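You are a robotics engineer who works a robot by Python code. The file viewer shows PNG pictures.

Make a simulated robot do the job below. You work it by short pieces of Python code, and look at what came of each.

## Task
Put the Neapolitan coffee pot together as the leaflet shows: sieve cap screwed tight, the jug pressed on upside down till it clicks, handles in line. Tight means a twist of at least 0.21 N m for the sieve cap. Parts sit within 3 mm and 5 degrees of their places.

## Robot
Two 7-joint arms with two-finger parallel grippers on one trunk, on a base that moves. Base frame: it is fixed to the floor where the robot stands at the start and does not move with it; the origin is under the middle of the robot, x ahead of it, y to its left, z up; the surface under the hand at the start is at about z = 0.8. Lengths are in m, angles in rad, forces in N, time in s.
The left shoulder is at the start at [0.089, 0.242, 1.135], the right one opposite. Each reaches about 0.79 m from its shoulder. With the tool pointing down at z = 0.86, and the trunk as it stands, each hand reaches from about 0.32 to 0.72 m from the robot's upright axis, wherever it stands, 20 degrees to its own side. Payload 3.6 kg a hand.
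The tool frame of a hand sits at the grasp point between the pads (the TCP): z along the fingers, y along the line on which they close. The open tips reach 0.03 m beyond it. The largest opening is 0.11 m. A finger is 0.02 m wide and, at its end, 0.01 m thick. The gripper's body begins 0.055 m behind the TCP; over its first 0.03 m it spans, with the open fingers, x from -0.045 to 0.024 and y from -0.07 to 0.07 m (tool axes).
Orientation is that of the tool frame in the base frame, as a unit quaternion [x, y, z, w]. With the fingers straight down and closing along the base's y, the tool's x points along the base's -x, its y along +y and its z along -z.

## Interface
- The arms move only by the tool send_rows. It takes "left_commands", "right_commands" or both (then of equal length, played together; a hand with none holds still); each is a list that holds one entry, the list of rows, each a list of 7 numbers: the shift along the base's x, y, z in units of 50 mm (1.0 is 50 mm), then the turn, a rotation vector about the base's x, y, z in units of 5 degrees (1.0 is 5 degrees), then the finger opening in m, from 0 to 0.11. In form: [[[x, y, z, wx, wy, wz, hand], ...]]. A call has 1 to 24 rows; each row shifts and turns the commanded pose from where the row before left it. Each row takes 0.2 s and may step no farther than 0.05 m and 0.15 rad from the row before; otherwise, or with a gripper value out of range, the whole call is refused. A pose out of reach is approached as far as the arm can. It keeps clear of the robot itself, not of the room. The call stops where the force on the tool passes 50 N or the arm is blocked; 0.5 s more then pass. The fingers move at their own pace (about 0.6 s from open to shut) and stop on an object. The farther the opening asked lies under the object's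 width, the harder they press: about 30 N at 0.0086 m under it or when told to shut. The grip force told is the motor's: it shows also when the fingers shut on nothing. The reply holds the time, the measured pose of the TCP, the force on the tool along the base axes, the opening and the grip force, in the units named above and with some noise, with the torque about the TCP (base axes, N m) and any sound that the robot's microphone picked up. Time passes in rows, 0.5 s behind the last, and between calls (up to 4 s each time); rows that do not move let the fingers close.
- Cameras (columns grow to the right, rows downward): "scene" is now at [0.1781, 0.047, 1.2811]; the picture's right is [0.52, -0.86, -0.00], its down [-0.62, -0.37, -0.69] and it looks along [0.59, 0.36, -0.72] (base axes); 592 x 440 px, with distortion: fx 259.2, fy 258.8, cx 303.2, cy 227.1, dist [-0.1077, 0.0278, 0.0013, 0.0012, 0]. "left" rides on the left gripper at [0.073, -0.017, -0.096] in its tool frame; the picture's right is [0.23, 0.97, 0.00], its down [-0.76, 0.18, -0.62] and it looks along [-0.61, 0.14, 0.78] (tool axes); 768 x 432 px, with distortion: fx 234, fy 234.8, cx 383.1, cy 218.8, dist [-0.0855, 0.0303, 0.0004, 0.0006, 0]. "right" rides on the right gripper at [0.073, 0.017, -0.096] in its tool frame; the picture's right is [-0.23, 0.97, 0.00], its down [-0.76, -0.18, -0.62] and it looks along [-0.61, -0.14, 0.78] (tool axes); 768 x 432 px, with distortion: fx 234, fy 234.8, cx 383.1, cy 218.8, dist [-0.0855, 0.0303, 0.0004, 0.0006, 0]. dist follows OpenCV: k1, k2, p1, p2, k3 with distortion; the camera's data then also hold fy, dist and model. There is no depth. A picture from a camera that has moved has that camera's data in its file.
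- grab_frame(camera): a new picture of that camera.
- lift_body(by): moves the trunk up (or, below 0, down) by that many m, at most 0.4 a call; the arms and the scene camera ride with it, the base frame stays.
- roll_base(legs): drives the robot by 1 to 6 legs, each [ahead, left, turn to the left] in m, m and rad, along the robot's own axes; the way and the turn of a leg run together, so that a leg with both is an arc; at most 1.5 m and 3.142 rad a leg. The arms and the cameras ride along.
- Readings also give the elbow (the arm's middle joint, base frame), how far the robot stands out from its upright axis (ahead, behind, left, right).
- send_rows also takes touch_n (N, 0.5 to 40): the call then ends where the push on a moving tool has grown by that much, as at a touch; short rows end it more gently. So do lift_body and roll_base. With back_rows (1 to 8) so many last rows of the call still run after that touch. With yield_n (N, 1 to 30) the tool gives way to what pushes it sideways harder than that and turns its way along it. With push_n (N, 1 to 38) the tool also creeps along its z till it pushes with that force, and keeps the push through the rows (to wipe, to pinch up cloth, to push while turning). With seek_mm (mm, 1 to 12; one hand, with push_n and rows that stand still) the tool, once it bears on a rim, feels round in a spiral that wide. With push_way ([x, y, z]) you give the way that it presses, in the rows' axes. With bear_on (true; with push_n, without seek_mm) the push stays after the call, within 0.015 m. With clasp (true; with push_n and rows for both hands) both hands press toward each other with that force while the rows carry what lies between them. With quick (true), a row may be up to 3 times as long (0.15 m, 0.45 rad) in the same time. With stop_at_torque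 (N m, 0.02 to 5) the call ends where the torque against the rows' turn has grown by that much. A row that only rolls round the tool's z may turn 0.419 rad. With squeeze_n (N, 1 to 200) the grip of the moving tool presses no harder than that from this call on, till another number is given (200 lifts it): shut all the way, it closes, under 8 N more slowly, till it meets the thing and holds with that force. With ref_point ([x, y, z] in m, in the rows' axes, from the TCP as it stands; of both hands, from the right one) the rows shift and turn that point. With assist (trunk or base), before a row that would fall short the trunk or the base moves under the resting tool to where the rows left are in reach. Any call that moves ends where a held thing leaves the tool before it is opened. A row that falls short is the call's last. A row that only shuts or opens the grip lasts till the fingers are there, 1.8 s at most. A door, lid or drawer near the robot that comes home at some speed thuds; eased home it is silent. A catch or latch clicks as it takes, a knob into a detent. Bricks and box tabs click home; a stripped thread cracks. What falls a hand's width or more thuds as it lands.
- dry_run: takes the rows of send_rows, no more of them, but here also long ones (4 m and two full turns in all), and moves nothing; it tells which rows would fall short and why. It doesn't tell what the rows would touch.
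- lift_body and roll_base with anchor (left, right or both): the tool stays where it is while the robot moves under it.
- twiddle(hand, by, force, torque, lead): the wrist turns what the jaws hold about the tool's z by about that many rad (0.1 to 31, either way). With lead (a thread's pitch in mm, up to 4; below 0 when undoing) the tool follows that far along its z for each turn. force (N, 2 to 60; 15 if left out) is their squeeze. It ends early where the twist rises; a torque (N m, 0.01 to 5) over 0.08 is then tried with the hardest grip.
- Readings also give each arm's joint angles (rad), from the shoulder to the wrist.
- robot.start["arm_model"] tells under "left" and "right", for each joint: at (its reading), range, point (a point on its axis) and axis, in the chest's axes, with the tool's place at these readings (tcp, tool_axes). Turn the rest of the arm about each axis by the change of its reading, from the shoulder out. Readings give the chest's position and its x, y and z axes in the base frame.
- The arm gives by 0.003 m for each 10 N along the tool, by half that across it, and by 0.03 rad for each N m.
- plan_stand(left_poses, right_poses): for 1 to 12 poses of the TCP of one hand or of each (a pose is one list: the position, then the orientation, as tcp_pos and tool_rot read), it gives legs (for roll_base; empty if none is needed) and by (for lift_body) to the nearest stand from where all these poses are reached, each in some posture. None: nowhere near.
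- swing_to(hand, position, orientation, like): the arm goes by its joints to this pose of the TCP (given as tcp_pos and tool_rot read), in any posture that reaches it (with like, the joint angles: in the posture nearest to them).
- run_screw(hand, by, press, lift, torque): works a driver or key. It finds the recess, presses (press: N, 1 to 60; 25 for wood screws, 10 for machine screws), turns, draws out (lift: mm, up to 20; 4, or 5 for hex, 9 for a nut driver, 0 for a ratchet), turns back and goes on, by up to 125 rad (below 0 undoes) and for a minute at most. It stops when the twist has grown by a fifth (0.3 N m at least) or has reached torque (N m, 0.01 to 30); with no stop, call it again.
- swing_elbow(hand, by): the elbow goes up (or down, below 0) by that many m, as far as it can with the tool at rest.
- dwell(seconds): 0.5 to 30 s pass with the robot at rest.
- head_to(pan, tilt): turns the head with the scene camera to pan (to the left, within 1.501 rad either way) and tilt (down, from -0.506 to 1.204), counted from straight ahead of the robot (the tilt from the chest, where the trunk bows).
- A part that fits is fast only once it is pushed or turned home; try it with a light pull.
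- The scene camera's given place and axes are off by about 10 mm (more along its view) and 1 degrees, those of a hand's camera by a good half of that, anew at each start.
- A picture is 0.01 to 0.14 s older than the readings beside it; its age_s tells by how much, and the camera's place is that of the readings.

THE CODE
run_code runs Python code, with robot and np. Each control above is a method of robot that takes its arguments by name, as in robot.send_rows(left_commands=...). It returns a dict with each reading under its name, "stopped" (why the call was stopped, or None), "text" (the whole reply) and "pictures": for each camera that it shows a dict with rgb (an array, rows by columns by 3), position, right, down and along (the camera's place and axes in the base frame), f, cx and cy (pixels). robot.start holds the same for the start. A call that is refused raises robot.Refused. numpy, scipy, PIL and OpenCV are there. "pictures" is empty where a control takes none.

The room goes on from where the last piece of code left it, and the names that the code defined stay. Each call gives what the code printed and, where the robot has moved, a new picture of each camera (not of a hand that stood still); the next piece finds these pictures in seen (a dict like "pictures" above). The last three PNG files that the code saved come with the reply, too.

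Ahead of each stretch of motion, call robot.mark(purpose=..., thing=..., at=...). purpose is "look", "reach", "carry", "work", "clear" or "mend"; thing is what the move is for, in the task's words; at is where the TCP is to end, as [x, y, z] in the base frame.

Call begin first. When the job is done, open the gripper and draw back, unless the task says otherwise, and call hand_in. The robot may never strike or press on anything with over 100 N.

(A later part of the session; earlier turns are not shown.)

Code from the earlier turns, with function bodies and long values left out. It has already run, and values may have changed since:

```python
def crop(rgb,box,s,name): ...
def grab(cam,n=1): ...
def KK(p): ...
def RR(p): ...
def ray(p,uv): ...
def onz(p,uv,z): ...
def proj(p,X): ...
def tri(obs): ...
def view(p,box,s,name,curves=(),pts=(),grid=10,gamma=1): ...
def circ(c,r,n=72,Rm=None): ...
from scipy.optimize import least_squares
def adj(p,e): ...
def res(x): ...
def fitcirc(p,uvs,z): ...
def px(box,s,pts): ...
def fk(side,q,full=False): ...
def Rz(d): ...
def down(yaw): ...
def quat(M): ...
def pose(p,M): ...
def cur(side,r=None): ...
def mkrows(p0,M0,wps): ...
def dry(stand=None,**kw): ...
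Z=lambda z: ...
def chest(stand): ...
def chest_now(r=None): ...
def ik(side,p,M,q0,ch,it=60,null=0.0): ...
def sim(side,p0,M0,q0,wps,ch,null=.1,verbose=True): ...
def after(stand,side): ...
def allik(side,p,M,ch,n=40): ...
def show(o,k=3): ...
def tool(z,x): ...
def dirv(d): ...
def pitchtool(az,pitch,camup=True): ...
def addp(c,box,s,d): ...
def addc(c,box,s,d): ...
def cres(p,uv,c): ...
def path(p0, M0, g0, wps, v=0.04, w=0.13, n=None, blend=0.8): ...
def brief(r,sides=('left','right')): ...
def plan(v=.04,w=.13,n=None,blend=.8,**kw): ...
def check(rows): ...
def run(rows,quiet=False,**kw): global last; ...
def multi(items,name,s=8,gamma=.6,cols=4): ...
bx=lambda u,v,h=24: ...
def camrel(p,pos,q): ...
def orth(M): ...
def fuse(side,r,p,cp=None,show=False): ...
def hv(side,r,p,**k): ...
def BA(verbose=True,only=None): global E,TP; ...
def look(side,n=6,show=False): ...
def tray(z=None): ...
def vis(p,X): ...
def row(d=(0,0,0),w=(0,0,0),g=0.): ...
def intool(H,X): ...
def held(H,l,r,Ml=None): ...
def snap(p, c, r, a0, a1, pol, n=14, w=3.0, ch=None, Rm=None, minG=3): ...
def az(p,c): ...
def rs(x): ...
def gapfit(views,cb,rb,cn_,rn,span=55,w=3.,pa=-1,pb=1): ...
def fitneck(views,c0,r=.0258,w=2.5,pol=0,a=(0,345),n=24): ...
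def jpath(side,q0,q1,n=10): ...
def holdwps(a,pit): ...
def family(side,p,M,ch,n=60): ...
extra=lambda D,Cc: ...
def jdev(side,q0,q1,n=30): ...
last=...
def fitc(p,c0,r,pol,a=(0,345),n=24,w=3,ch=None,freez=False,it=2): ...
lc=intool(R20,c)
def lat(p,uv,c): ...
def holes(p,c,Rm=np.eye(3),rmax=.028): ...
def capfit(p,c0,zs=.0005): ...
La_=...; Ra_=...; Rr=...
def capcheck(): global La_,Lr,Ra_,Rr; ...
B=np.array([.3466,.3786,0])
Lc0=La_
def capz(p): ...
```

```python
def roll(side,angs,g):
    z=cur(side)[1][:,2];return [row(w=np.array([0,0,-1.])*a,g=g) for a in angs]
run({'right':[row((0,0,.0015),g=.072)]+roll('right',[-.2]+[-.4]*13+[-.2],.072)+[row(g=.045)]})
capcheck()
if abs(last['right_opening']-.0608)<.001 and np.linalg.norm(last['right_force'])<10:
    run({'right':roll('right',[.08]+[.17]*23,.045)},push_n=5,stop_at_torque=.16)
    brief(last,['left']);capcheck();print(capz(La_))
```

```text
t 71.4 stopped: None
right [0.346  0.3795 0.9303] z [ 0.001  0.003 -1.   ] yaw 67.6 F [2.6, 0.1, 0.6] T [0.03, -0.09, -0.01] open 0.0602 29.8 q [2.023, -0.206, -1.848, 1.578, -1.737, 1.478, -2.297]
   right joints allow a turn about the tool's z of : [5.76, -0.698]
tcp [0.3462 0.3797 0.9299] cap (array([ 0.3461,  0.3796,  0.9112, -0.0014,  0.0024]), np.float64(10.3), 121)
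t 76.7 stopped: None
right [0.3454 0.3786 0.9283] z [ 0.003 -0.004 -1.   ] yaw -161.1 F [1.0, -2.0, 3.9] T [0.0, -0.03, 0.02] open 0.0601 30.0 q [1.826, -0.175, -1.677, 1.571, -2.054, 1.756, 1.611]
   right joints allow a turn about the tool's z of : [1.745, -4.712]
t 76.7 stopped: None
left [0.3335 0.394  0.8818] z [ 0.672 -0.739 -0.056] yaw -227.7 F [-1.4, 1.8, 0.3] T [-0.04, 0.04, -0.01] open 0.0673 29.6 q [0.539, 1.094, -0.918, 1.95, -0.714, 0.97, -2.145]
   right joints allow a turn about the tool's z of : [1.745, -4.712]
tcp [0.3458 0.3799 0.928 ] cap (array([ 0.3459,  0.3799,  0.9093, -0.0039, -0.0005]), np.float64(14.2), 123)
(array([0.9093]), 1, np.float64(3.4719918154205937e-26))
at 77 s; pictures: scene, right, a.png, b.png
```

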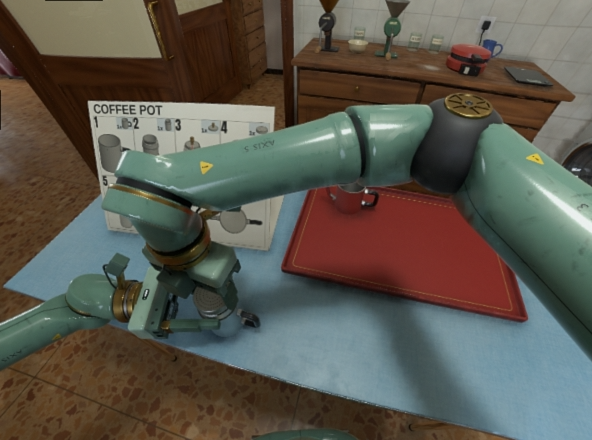

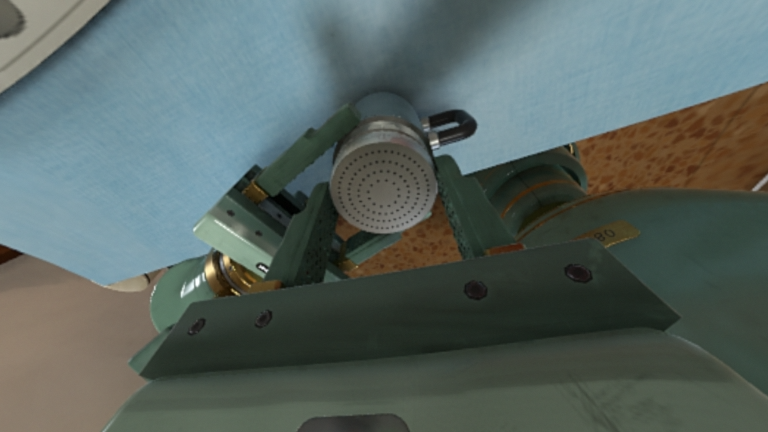

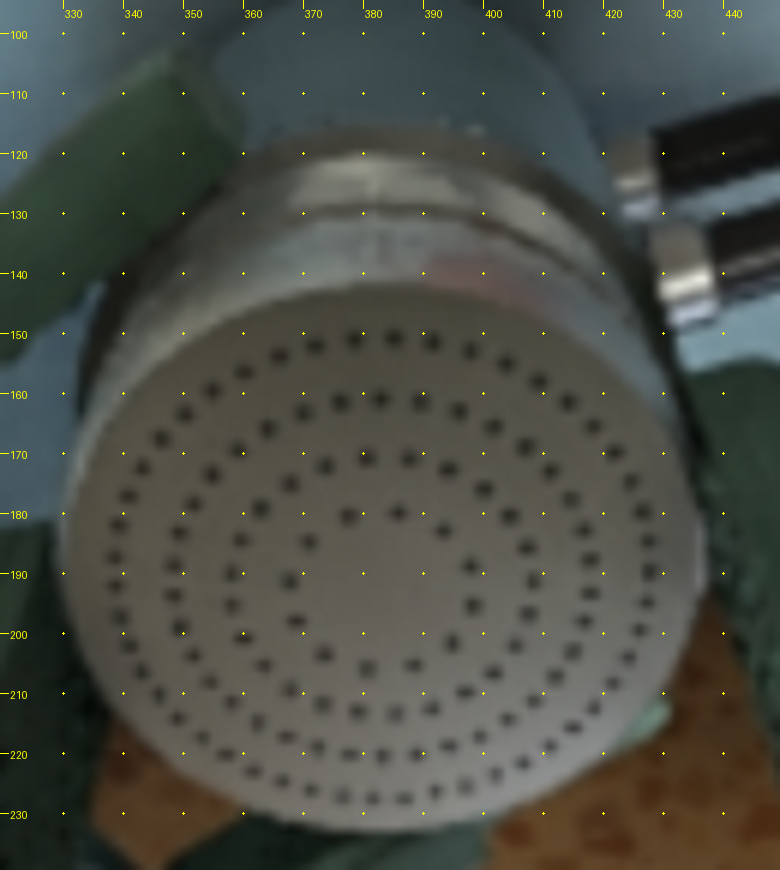

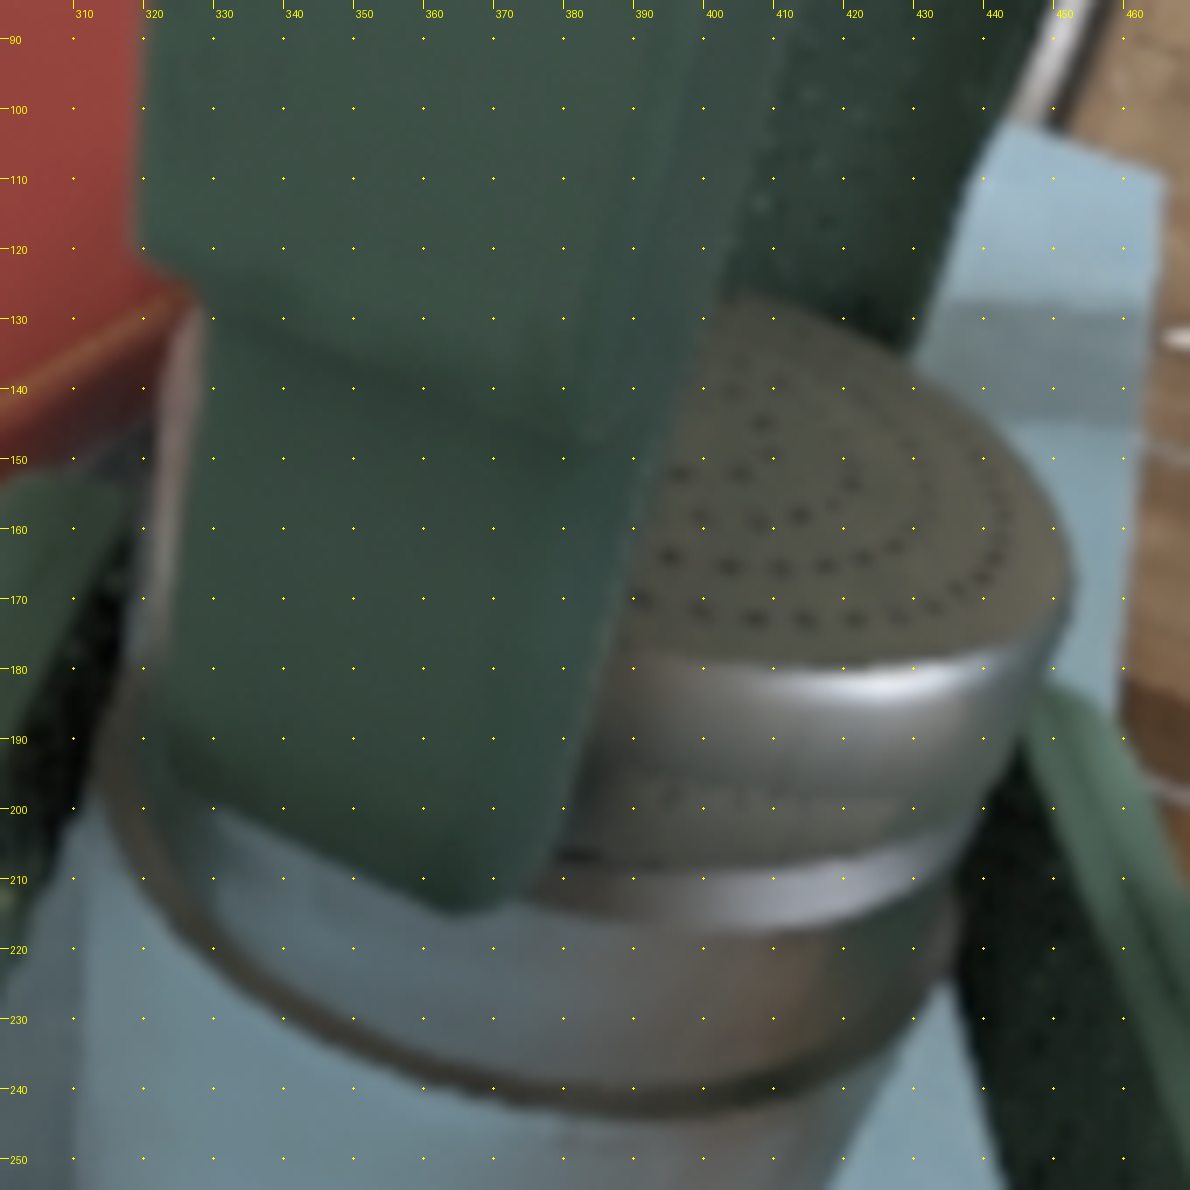

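```python
Lc3=La_
run({'right':roll('right',[.08]+[.13]*11+[.08],.045)},push_n=5,stop_at_torque=.16)
brief(last,['left']);capcheck();print(capz(La_))
```

```text
t 79.9 stopped: None
right [0.3454 0.3786 0.9278] z [ 0.002 -0.004 -1.   ] yaw -252.4 F [4.0, -0.5, 4.6] T [0.01, 0.0, 0.05] open 0.0601 30.0 q [1.604, -0.171, -1.482, 1.569, -2.438, 2.086, 3.028]
   right joints allow a turn about the tool's z of : [0.175, -6.283]
t 79.9 stopped: None
left [0.3335 0.3939 0.8818] z [ 0.669 -0.741 -0.056] yaw -227.9 F [-2.7, 1.0, 0.8] T [-0.02, -0.01, -0.07] open 0.0673 30.5 q [0.539, 1.094, -0.918, 1.948, -0.714, 0.972, -2.149]
   right joints allow a turn about the tool's z of : [0.175, -6.283]
tcp [0.3459 0.3794 0.9275] cap (array([ 0.346 ,  0.3792,  0.9087, -0.0036,  0.0016]), np.float64(12.6), 122)
(array([0.9082]), 15, np.float64(7.330250092695469))
at 80 s; pictures: scene, right, a.png, b.png
```

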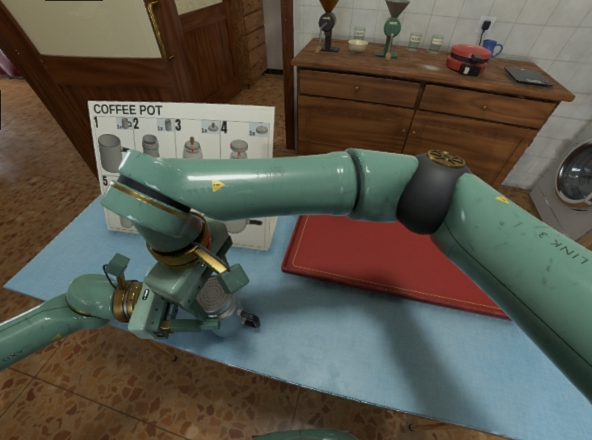

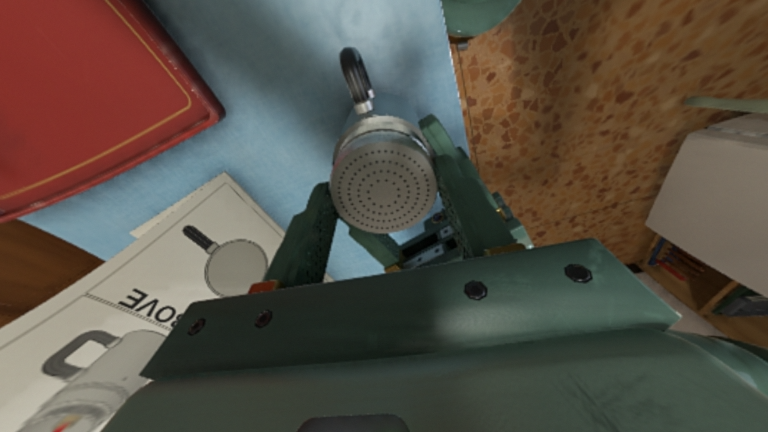

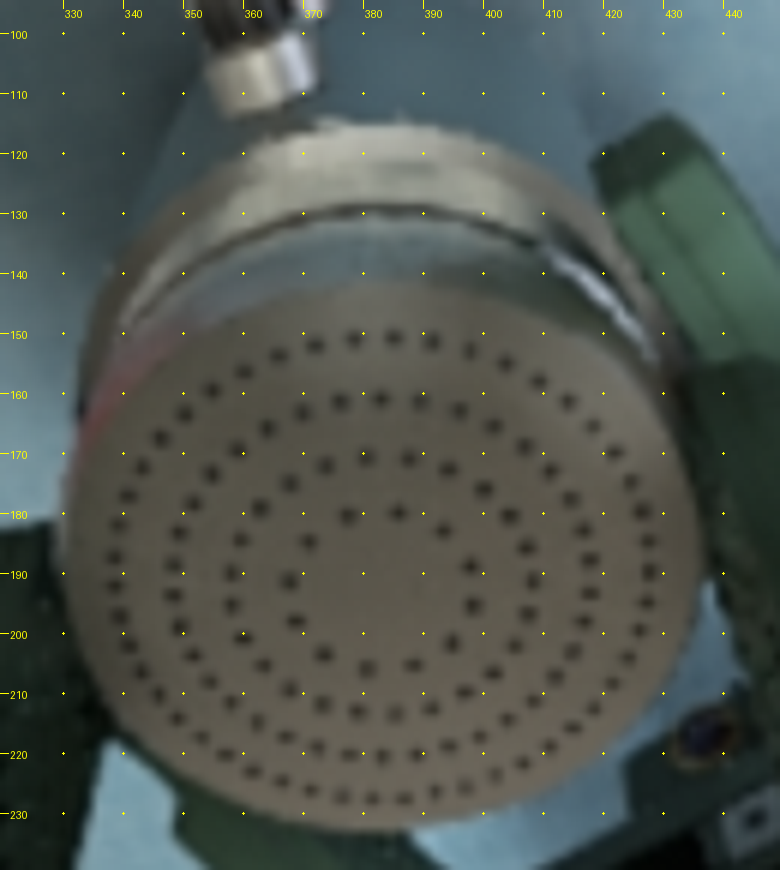

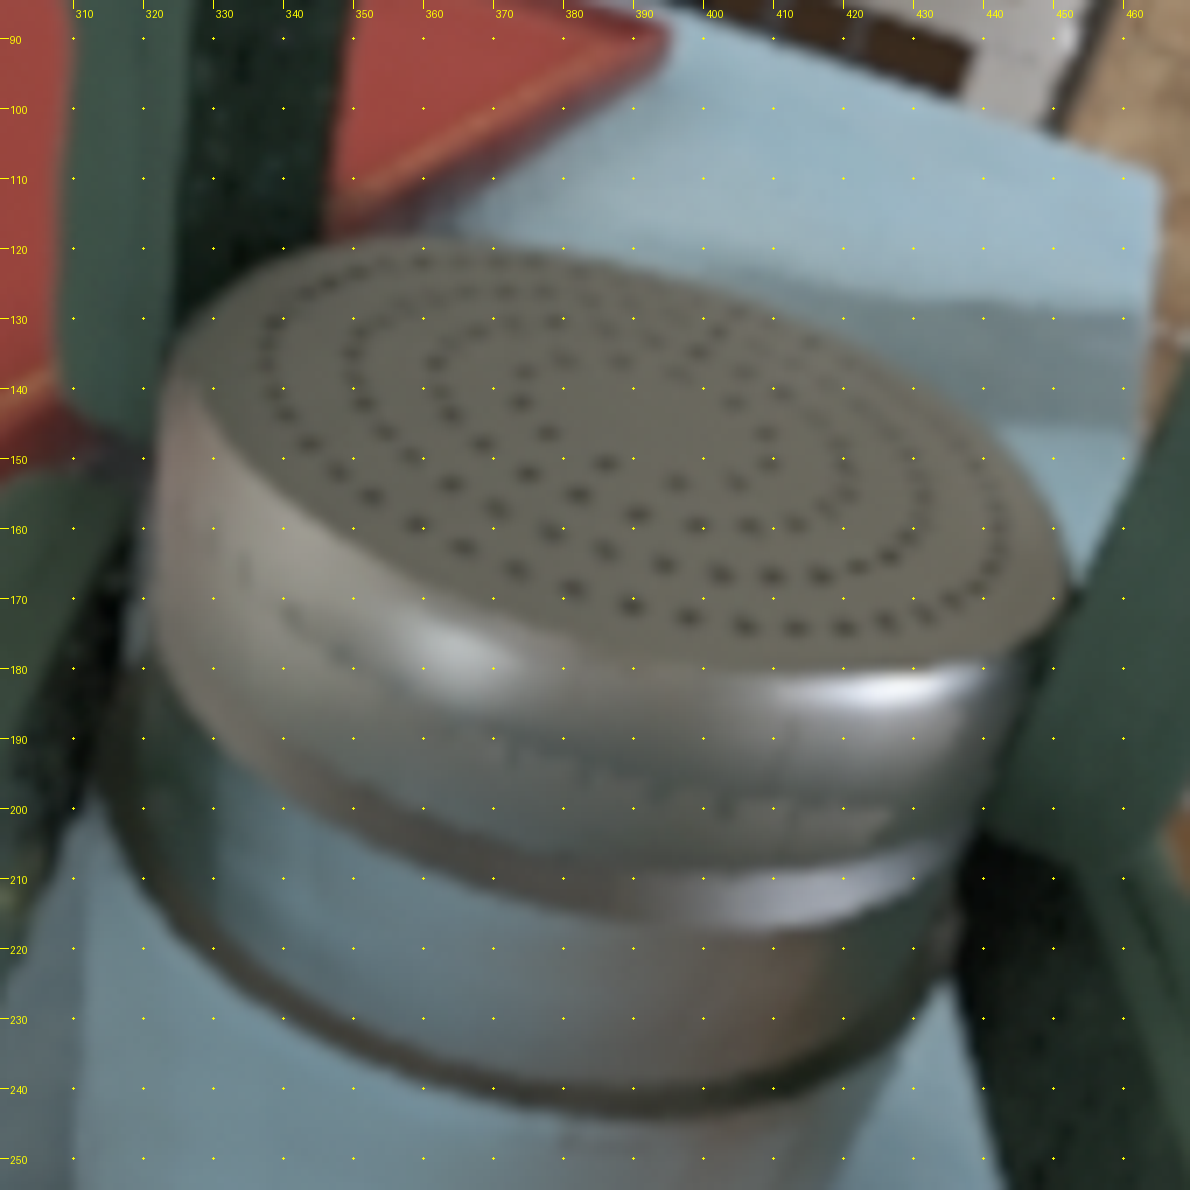

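```python
Lc4=La_
run({'right':[row((.0007,0,.002),g=.072)]+roll('right',[-.2]+[-.4]*12+[-.2],.072)+[row(g=.045)]})
capcheck()
if abs(last['right_opening']-.0605)<.001 and np.linalg.norm(last['right_force'])<10:
    run({'right':roll('right',[.07]+[.13]*23,.045)},push_n=5,stop_at_torque=.16)
    brief(last,['left']);capcheck();print(capz(La_))
```

```text
t 83.8 stopped: None
right [0.3466 0.3801 0.9279] z [-0.001 -0.003 -1.   ] yaw 45.5 F [0.9, -0.3, 0.3] T [0.01, -0.03, 0.05] open 0.0601 29.9 q [2.002, -0.204, -1.84, 1.569, -1.759, 1.499, -1.923]
   right joints allow a turn about the tool's z of : [5.411, -1.047]
tcp [0.3471 0.3796 0.9274] cap (array([ 0.3466,  0.379 ,  0.9085, -0.0009,  0.0025]), np.float64(11.3), 122)
t 89.1 stopped: None
right [0.3449 0.379  0.9266] z [ 0.003 -0.001 -1.   ] yaw -129.4 F [-0.9, -3.2, 5.7] T [-0.06, 0.09, 0.06] open 0.0601 30.5 q [1.85, -0.175, -1.709, 1.573, -2.005, 1.705, 1.08]
   right joints allow a turn about the tool's z of : [2.269, -4.014]
t 89.1 stopped: None
left [0.3337 0.3939 0.8817] z [ 0.671 -0.739 -0.055] yaw -227.8 F [0.4, 2.8, -0.6] T [-0.05, 0.09, -0.03] open 0.0673 29.6 q [0.539, 1.091, -0.92, 1.944, -0.714, 0.97, -2.147]
   right joints allow a turn about the tool's z of : [2.269, -4.014]
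tcp [0.3458 0.3789 0.9262] cap (array([ 0.3461,  0.3793,  0.9074, -0.0053, -0.0059]), np.float64(8.4), 121)
Traceback (most recent call last):
  File "code55", line 8, in <lambda>
    s=least_squares(lambda x:cres(p,u,np.r_[c[:2],x,.0295])/.3,c[2:],loss='cauchy',x_scale=.001);return s.x,len(u),s.cost
                             ~~~~^^^^^^^^^^^^^^^^^^^^^^^^^^
  File "code15", line 39, in cres
    X=onz(p,uv,c[2]);d=X[:,:2]-c[:2];a=np.arctan2(d[:,1],d[:,0])
  File "code2", line 21, in onz
    d=ray(p,uv); o=np.array(p['position'])
  File "code2", line 17, in ray
    q=cv2.undistortPointsIter(np.array(uv,float).reshape(-1,1,2),KK(p),np.array(p['dist']),None,None,(cv2.TERM_CRITERIA_COUNT|cv2.TERM_CRITERIA_EPS,50,1e-9)).reshape(-1,2)
      ~~~~~~~~~~~~~~~~~~~~~~~^^^^^^^^^^^^^^^^^^^^^^^^^^^^^^^^^^^^^^^^^^^^^^^^^^^^^^^^^^^^^^^^^^^^^^^^^^^^^^^^^^^^^^^^^^^^^^^^^^^^^^^^^^^^^^^^^^^^^^^^^^^^^^^^
cv2.error: OpenCV(4.12.0) /io/opencv/modules/calib3d/src/undistort.dispatch.cpp:347: error: (-215:Assertion failed) CV_IS_MAT(_src) && CV_IS_MAT(_dst) && (_src->rows == 1 || _src->cols == 1) && (_dst->rows == 1 || _dst->cols == 1) && _src->cols + _src->rows - 1 == _dst->rows + _dst->cols - 1 && (CV_MAT_TYPE(_src->type) == CV_32FC2 || CV_MAT_TYPE(_src->type) == CV_64FC2) && (CV_MAT_TYPE(_dst->type) == CV_32FC2 || CV_MAT_TYPE(_dst->type) == CV_64FC2) in function 'cvUndistortPointsInternal'
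at 89 s; pictures: scene, right, a.png, b.png
```

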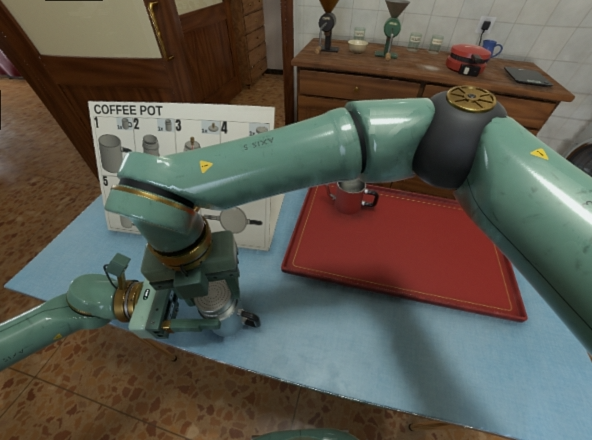

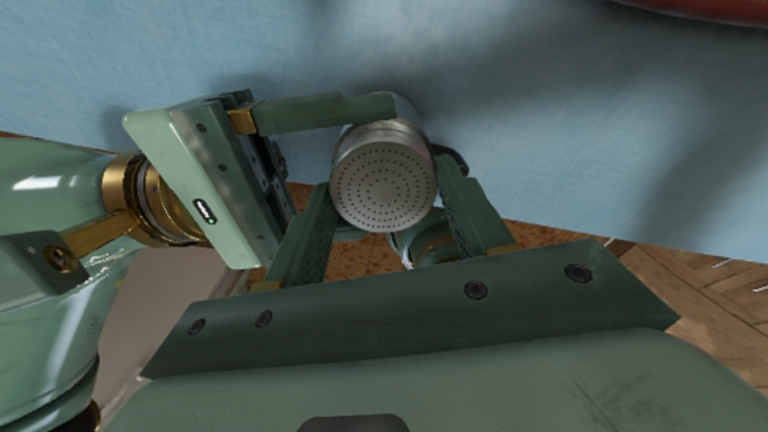

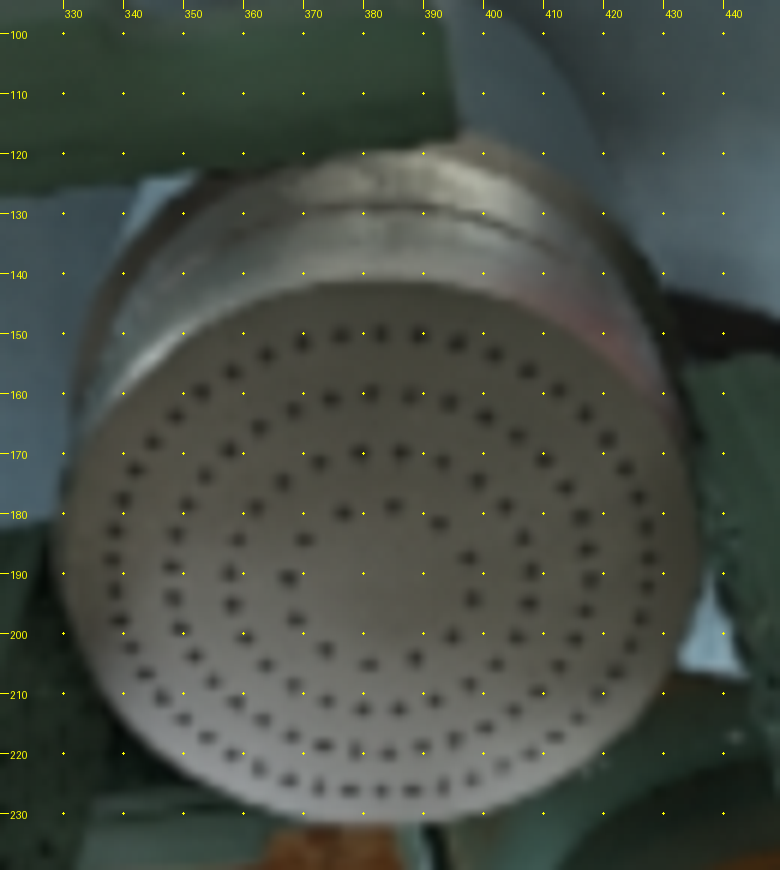

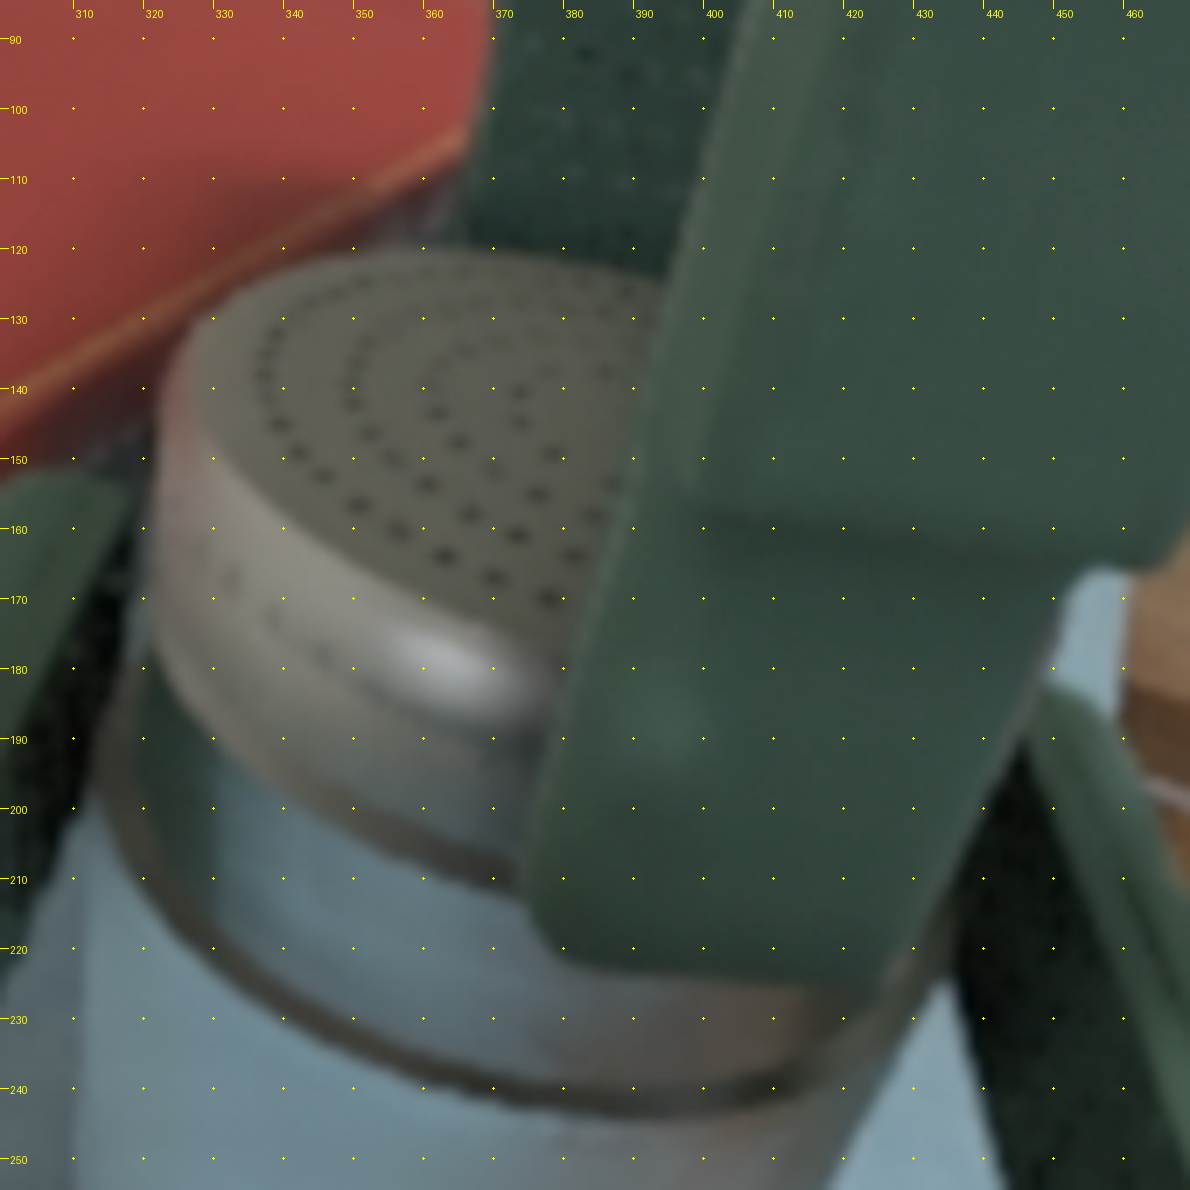

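```python
def capz(p):
    c=np.r_[.3471,.3781,Rr['tcp'][2]-.019];u=snap(p,c,.0295,-100,-10,1,n=16,w=5)
    if len(u)<3:return None
    s=least_squares(lambda x:cres(p,u,np.r_[c[:2],x,.0295])/.3,c[2:],loss='cauchy',x_scale=.001);return s.x,len(u),s.cost
Lc5=La_
run({'right':roll('right',[.07]+[.12]*17,.045)},push_n=5,stop_at_torque=.16)
brief(last,['left']);capcheck();print(capz(La_))
```

```text
t 93.1 stopped: None
right [0.3463 0.3795 0.9255] z [-0.003 -0.    -1.   ] yaw -250.8 F [-1.3, 1.2, 2.8] T [0.01, 0.05, 0.02] open 0.0601 29.6 q [1.628, -0.164, -1.51, 1.574, -2.382, 2.028, 3.03]
   right joints allow a turn about the tool's z of : [0.175, -6.283]
t 93.1 stopped: None
left [0.3336 0.3921 0.8833] z [ 0.673 -0.738 -0.051] yaw -227.6 F [1.6, 0.4, 0.5] T [0.02, -0.05, 0.01] open 0.0673 29.9 q [0.539, 1.091, -0.92, 1.946, -0.714, 0.969, -2.147]
   right joints allow a turn about the tool's z of : [0.175, -6.283]
tcp [0.347  0.3796 0.9258] cap (array([0.3471, 0.3791, 0.907 , 0.0022, 0.0017]), np.float64(6.0), 120)
(array([0.9069]), 16, np.float64(9.930501786271828))
at 93 s; pictures: scene, right, a.png, b.png
```

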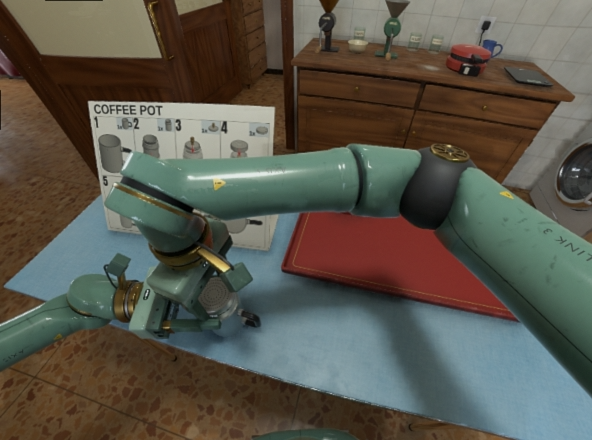

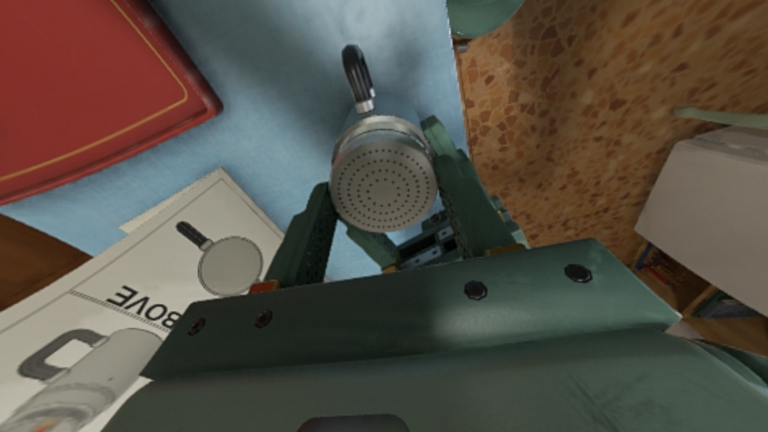

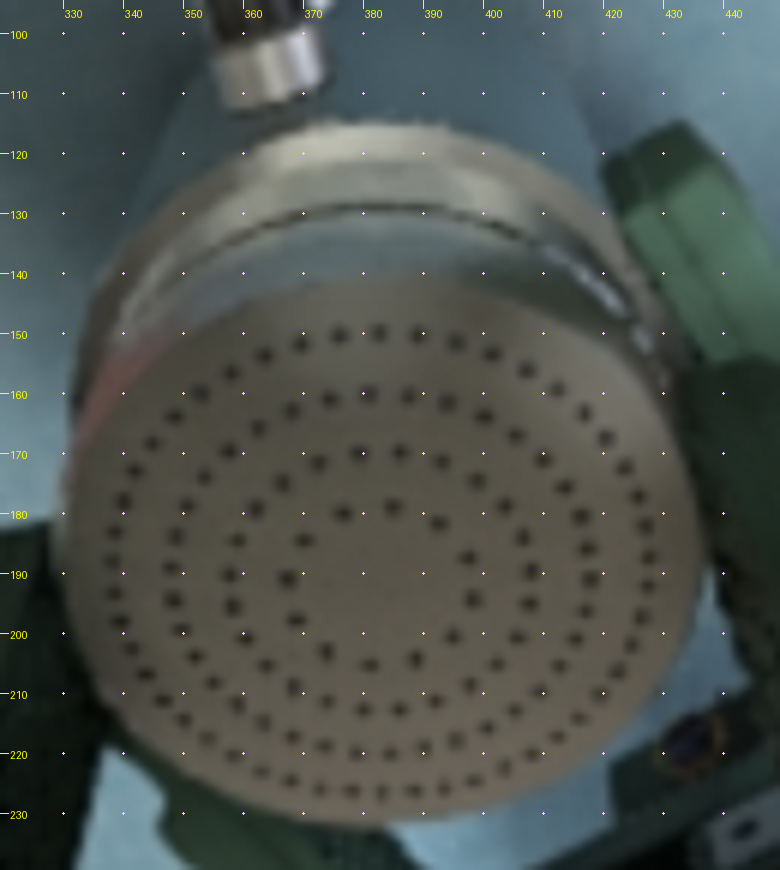

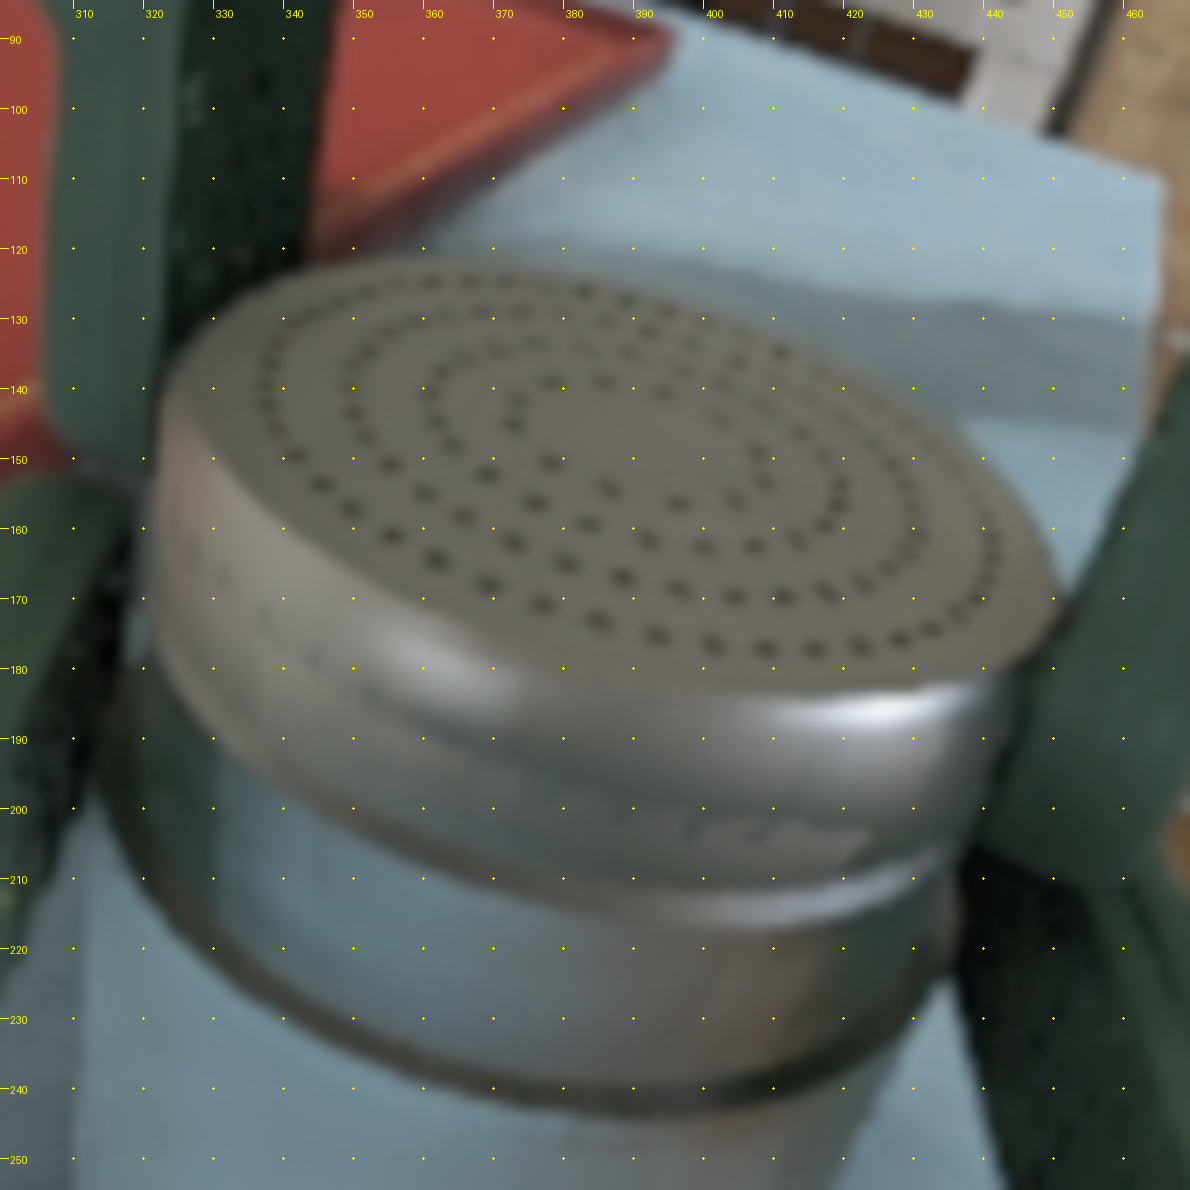

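```python
Lc6=La_
run({'right':[row((0,0,.0028),g=.072)]+roll('right',[-.2]+[-.4]*13+[-.2],.072)+[row(g=.045)]})
capcheck()
if abs(last['right_opening']-.0605)<.001 and np.linalg.norm(last['right_force'])<10:
    run({'right':roll('right',[.07]+[.12]*23,.045)},push_n=5,stop_at_torque=.16)
    brief(last,['left']);capcheck();print(capz(La_))
```

```text
t 97.2 stopped: None
right [0.346  0.3798 0.927 ] z [-0.003  0.    -1.   ] yaw 70.0 F [2.0, 0.1, 0.4] T [0.0, -0.01, 0.03] open 0.0607 30.4 q [2.023, -0.209, -1.862, 1.574, -1.726, 1.461, -2.34]
   right joints allow a turn about the tool's z of : [5.76, -0.524]
tcp [0.3464 0.3796 0.9265] cap (array([ 0.3462,  0.379 ,  0.9067, -0.0005,  0.0016]), np.float64(9.5), 121)
t 101.4 stopped: stopped in row 19 (right hand): the torque grew by the amount asked; the commanded pose is now the measured one
right [0.3457 0.3801 0.9264] z [ 0.003  0.001 -1.   ] yaw -43.2 F [-0.4, -0.8, 1.5] T [0.06, 0.03, -0.23] open 0.0606 30.4 q [1.958, -0.195, -1.805, 1.573, -1.836, 1.555, -0.38]
   right joints allow a turn about the tool's z of : [3.84, -2.618]
   stopped in row 19 (right hand) : the torque grew by the amount asked; the commanded pose is now the measured one
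t 101.4 stopped: stopped in row 19 (right hand): the torque grew by the amount asked; the commanded pose is now the measured one
left [0.3326 0.3943 0.8829] z [ 0.675 -0.736 -0.054] yaw -227.5 F [-0.3, -0.9, 1.7] T [-0.02, -0.07, 0.22] open 0.0673 30.1 q [0.536, 1.091, -0.918, 1.944, -0.712, 0.97, -2.149]
   right joints allow a turn about the tool's z of : [3.84, -2.618]
   stopped in row 19 (right hand) : the torque grew by the amount asked; the commanded pose is now the measured one
tcp [0.3463 0.38   0.9259] cap (array([ 0.3459,  0.3804,  0.9062, -0.0022,  0.0024]), np.float64(9.2), 121)
(array([0.9056]), 16, np.float64(17.877506293173493))
at 101 s; pictures: scene, right, a.png, b.png
```

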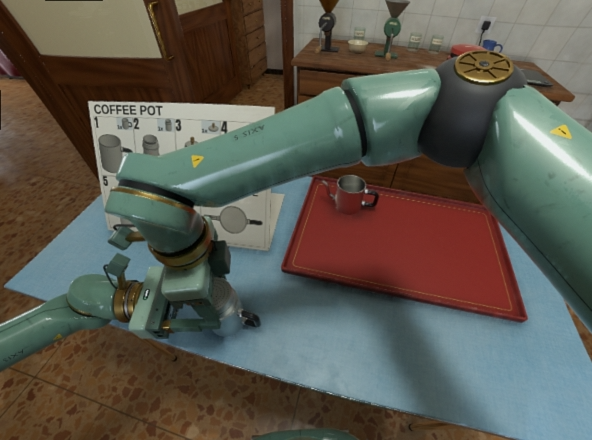

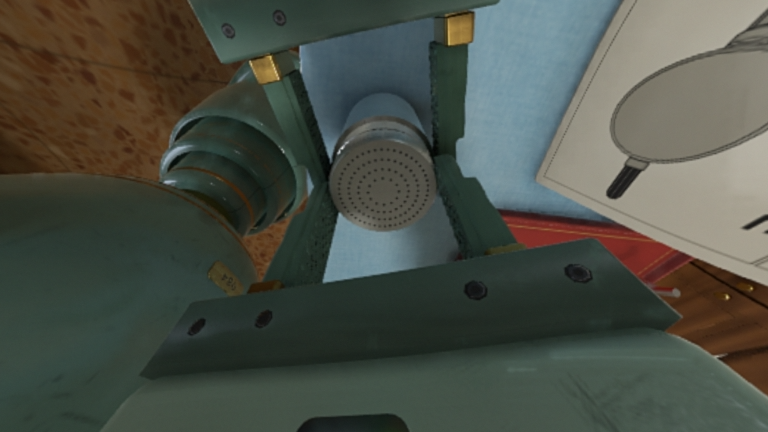

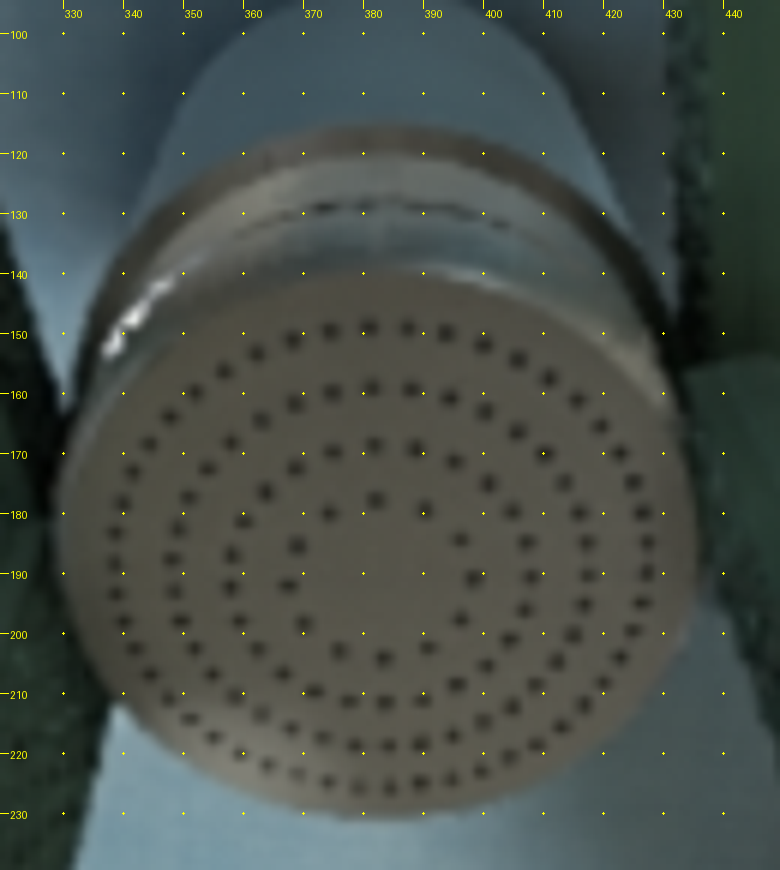

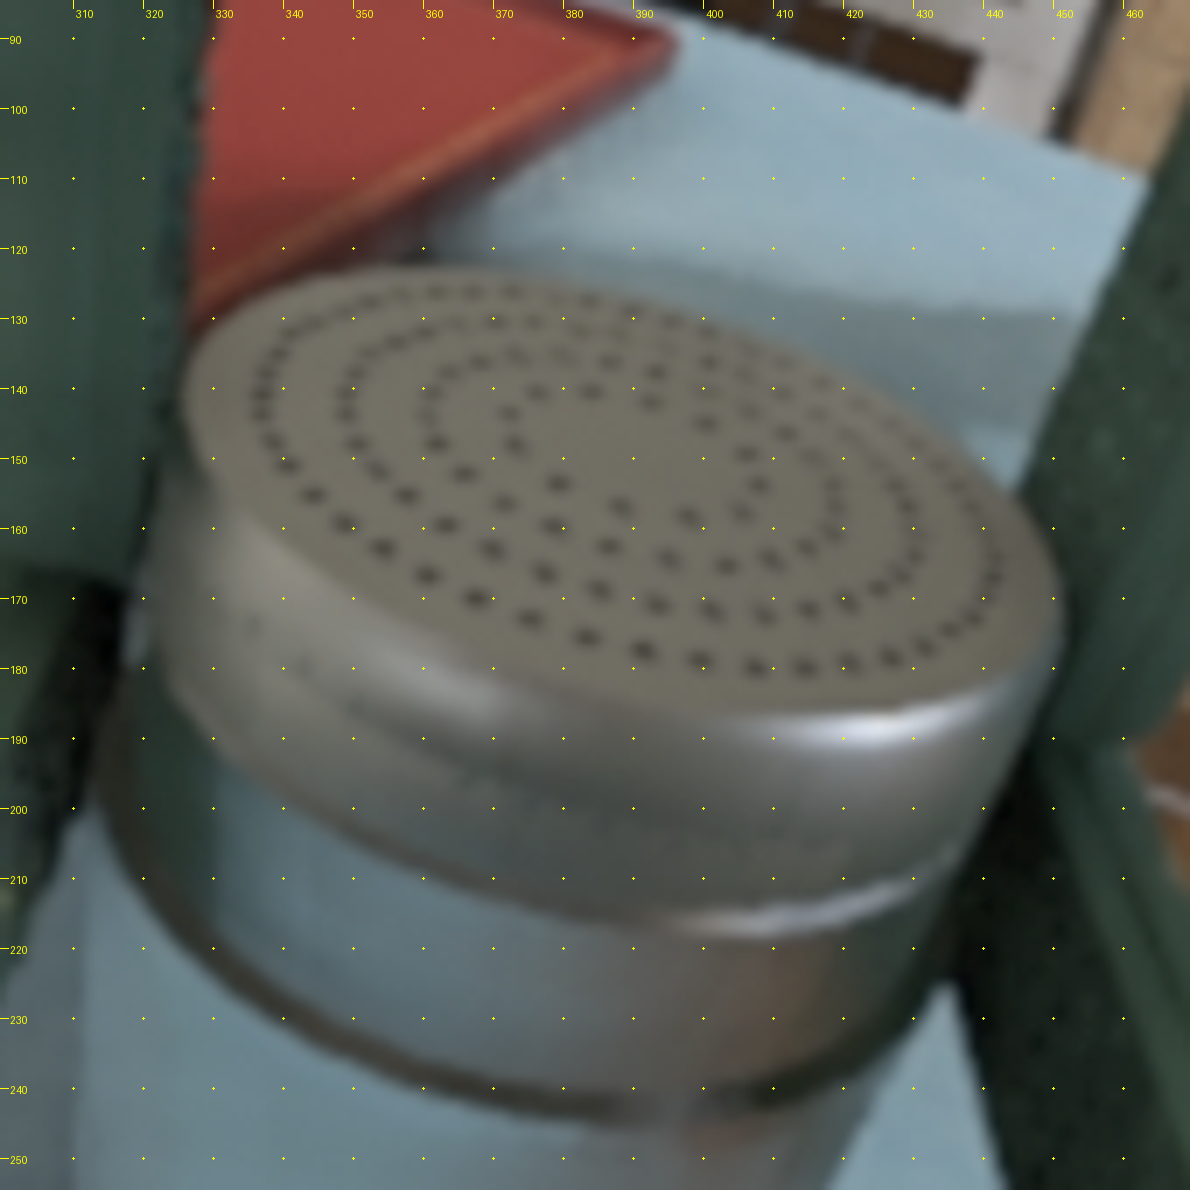

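```python
for i in range(8):
    a=.022 if i==0 else .012
    run({'right':roll('right',[a],.045)},quiet=True)
    print(last['stopped'],'yaw %.2f'%(np.degrees(np.arctan2(cur('right')[1][1,1],cur('right')[1][0,1]))-90),'q7',last['right_joint angles'][6],'R',last['right_force'],last['right_torque'],'L',last['left_force'],last['left_torque'],[k for k in last if 'sound' in k or 'heard' in k])
    if last['right_torque'][2]>.34 or last['stopped']:break
capcheck()
```

```text
None yaw -43.69 q7 -0.368 R [1.8, -0.1, 1.7] [0.06, 0.02, -0.03] L [-0.6, -0.6, 1.9] [0.03, -0.02, -0.02] []
None yaw -44.31 q7 -0.356 R [0.6, 0.3, 0.8] [0.05, -0.01, 0.21] L [-1.8, -1.2, 1.1] [0.03, -0.07, -0.25] []
None yaw -44.92 q7 -0.344 R [3.1, 0.6, 1.9] [0.02, -0.03, 0.2] L [-1.9, -1.3, 1.7] [0.05, -0.04, -0.29] []
None yaw -45.54 q7 -0.335 R [0.0, -0.3, 1.5] [-0.02, 0.03, 0.24] L [0.3, -0.9, 1.5] [0.04, -0.03, -0.28] []
None yaw -45.90 q7 -0.328 R [-0.2, 0.3, 1.0] [-0.02, 0.02, 0.26] L [-0.4, -1.2, 1.8] [0.01, -0.04, -0.25] []
None yaw -46.77 q7 -0.316 R [-0.1, -0.6, 1.0] [-0.01, 0.01, 0.29] L [0.1, -0.5, 2.3] [-0.05, -0.04, -0.32] []
None yaw -47.54 q7 -0.305 R [-1.0, -1.7, 1.0] [0.0, 0.0, 0.25] L [0.3, -0.9, 1.3] [-0.04, -0.04, -0.29] []
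None yaw -48.26 q7 -0.291 R [-3.0, -1.6, 1.6] [-0.06, 0.02, 0.26] L [2.2, -0.2, 1.4] [-0.05, 0.03, -0.28] []
tcp [0.3464 0.3792 0.9256] cap (array([0.3459, 0.3797, 0.9059, 0.0009, 0.0001]), np.float64(14.5), 123)
at 105 s; pictures: scene, right, a.png, b.png
```

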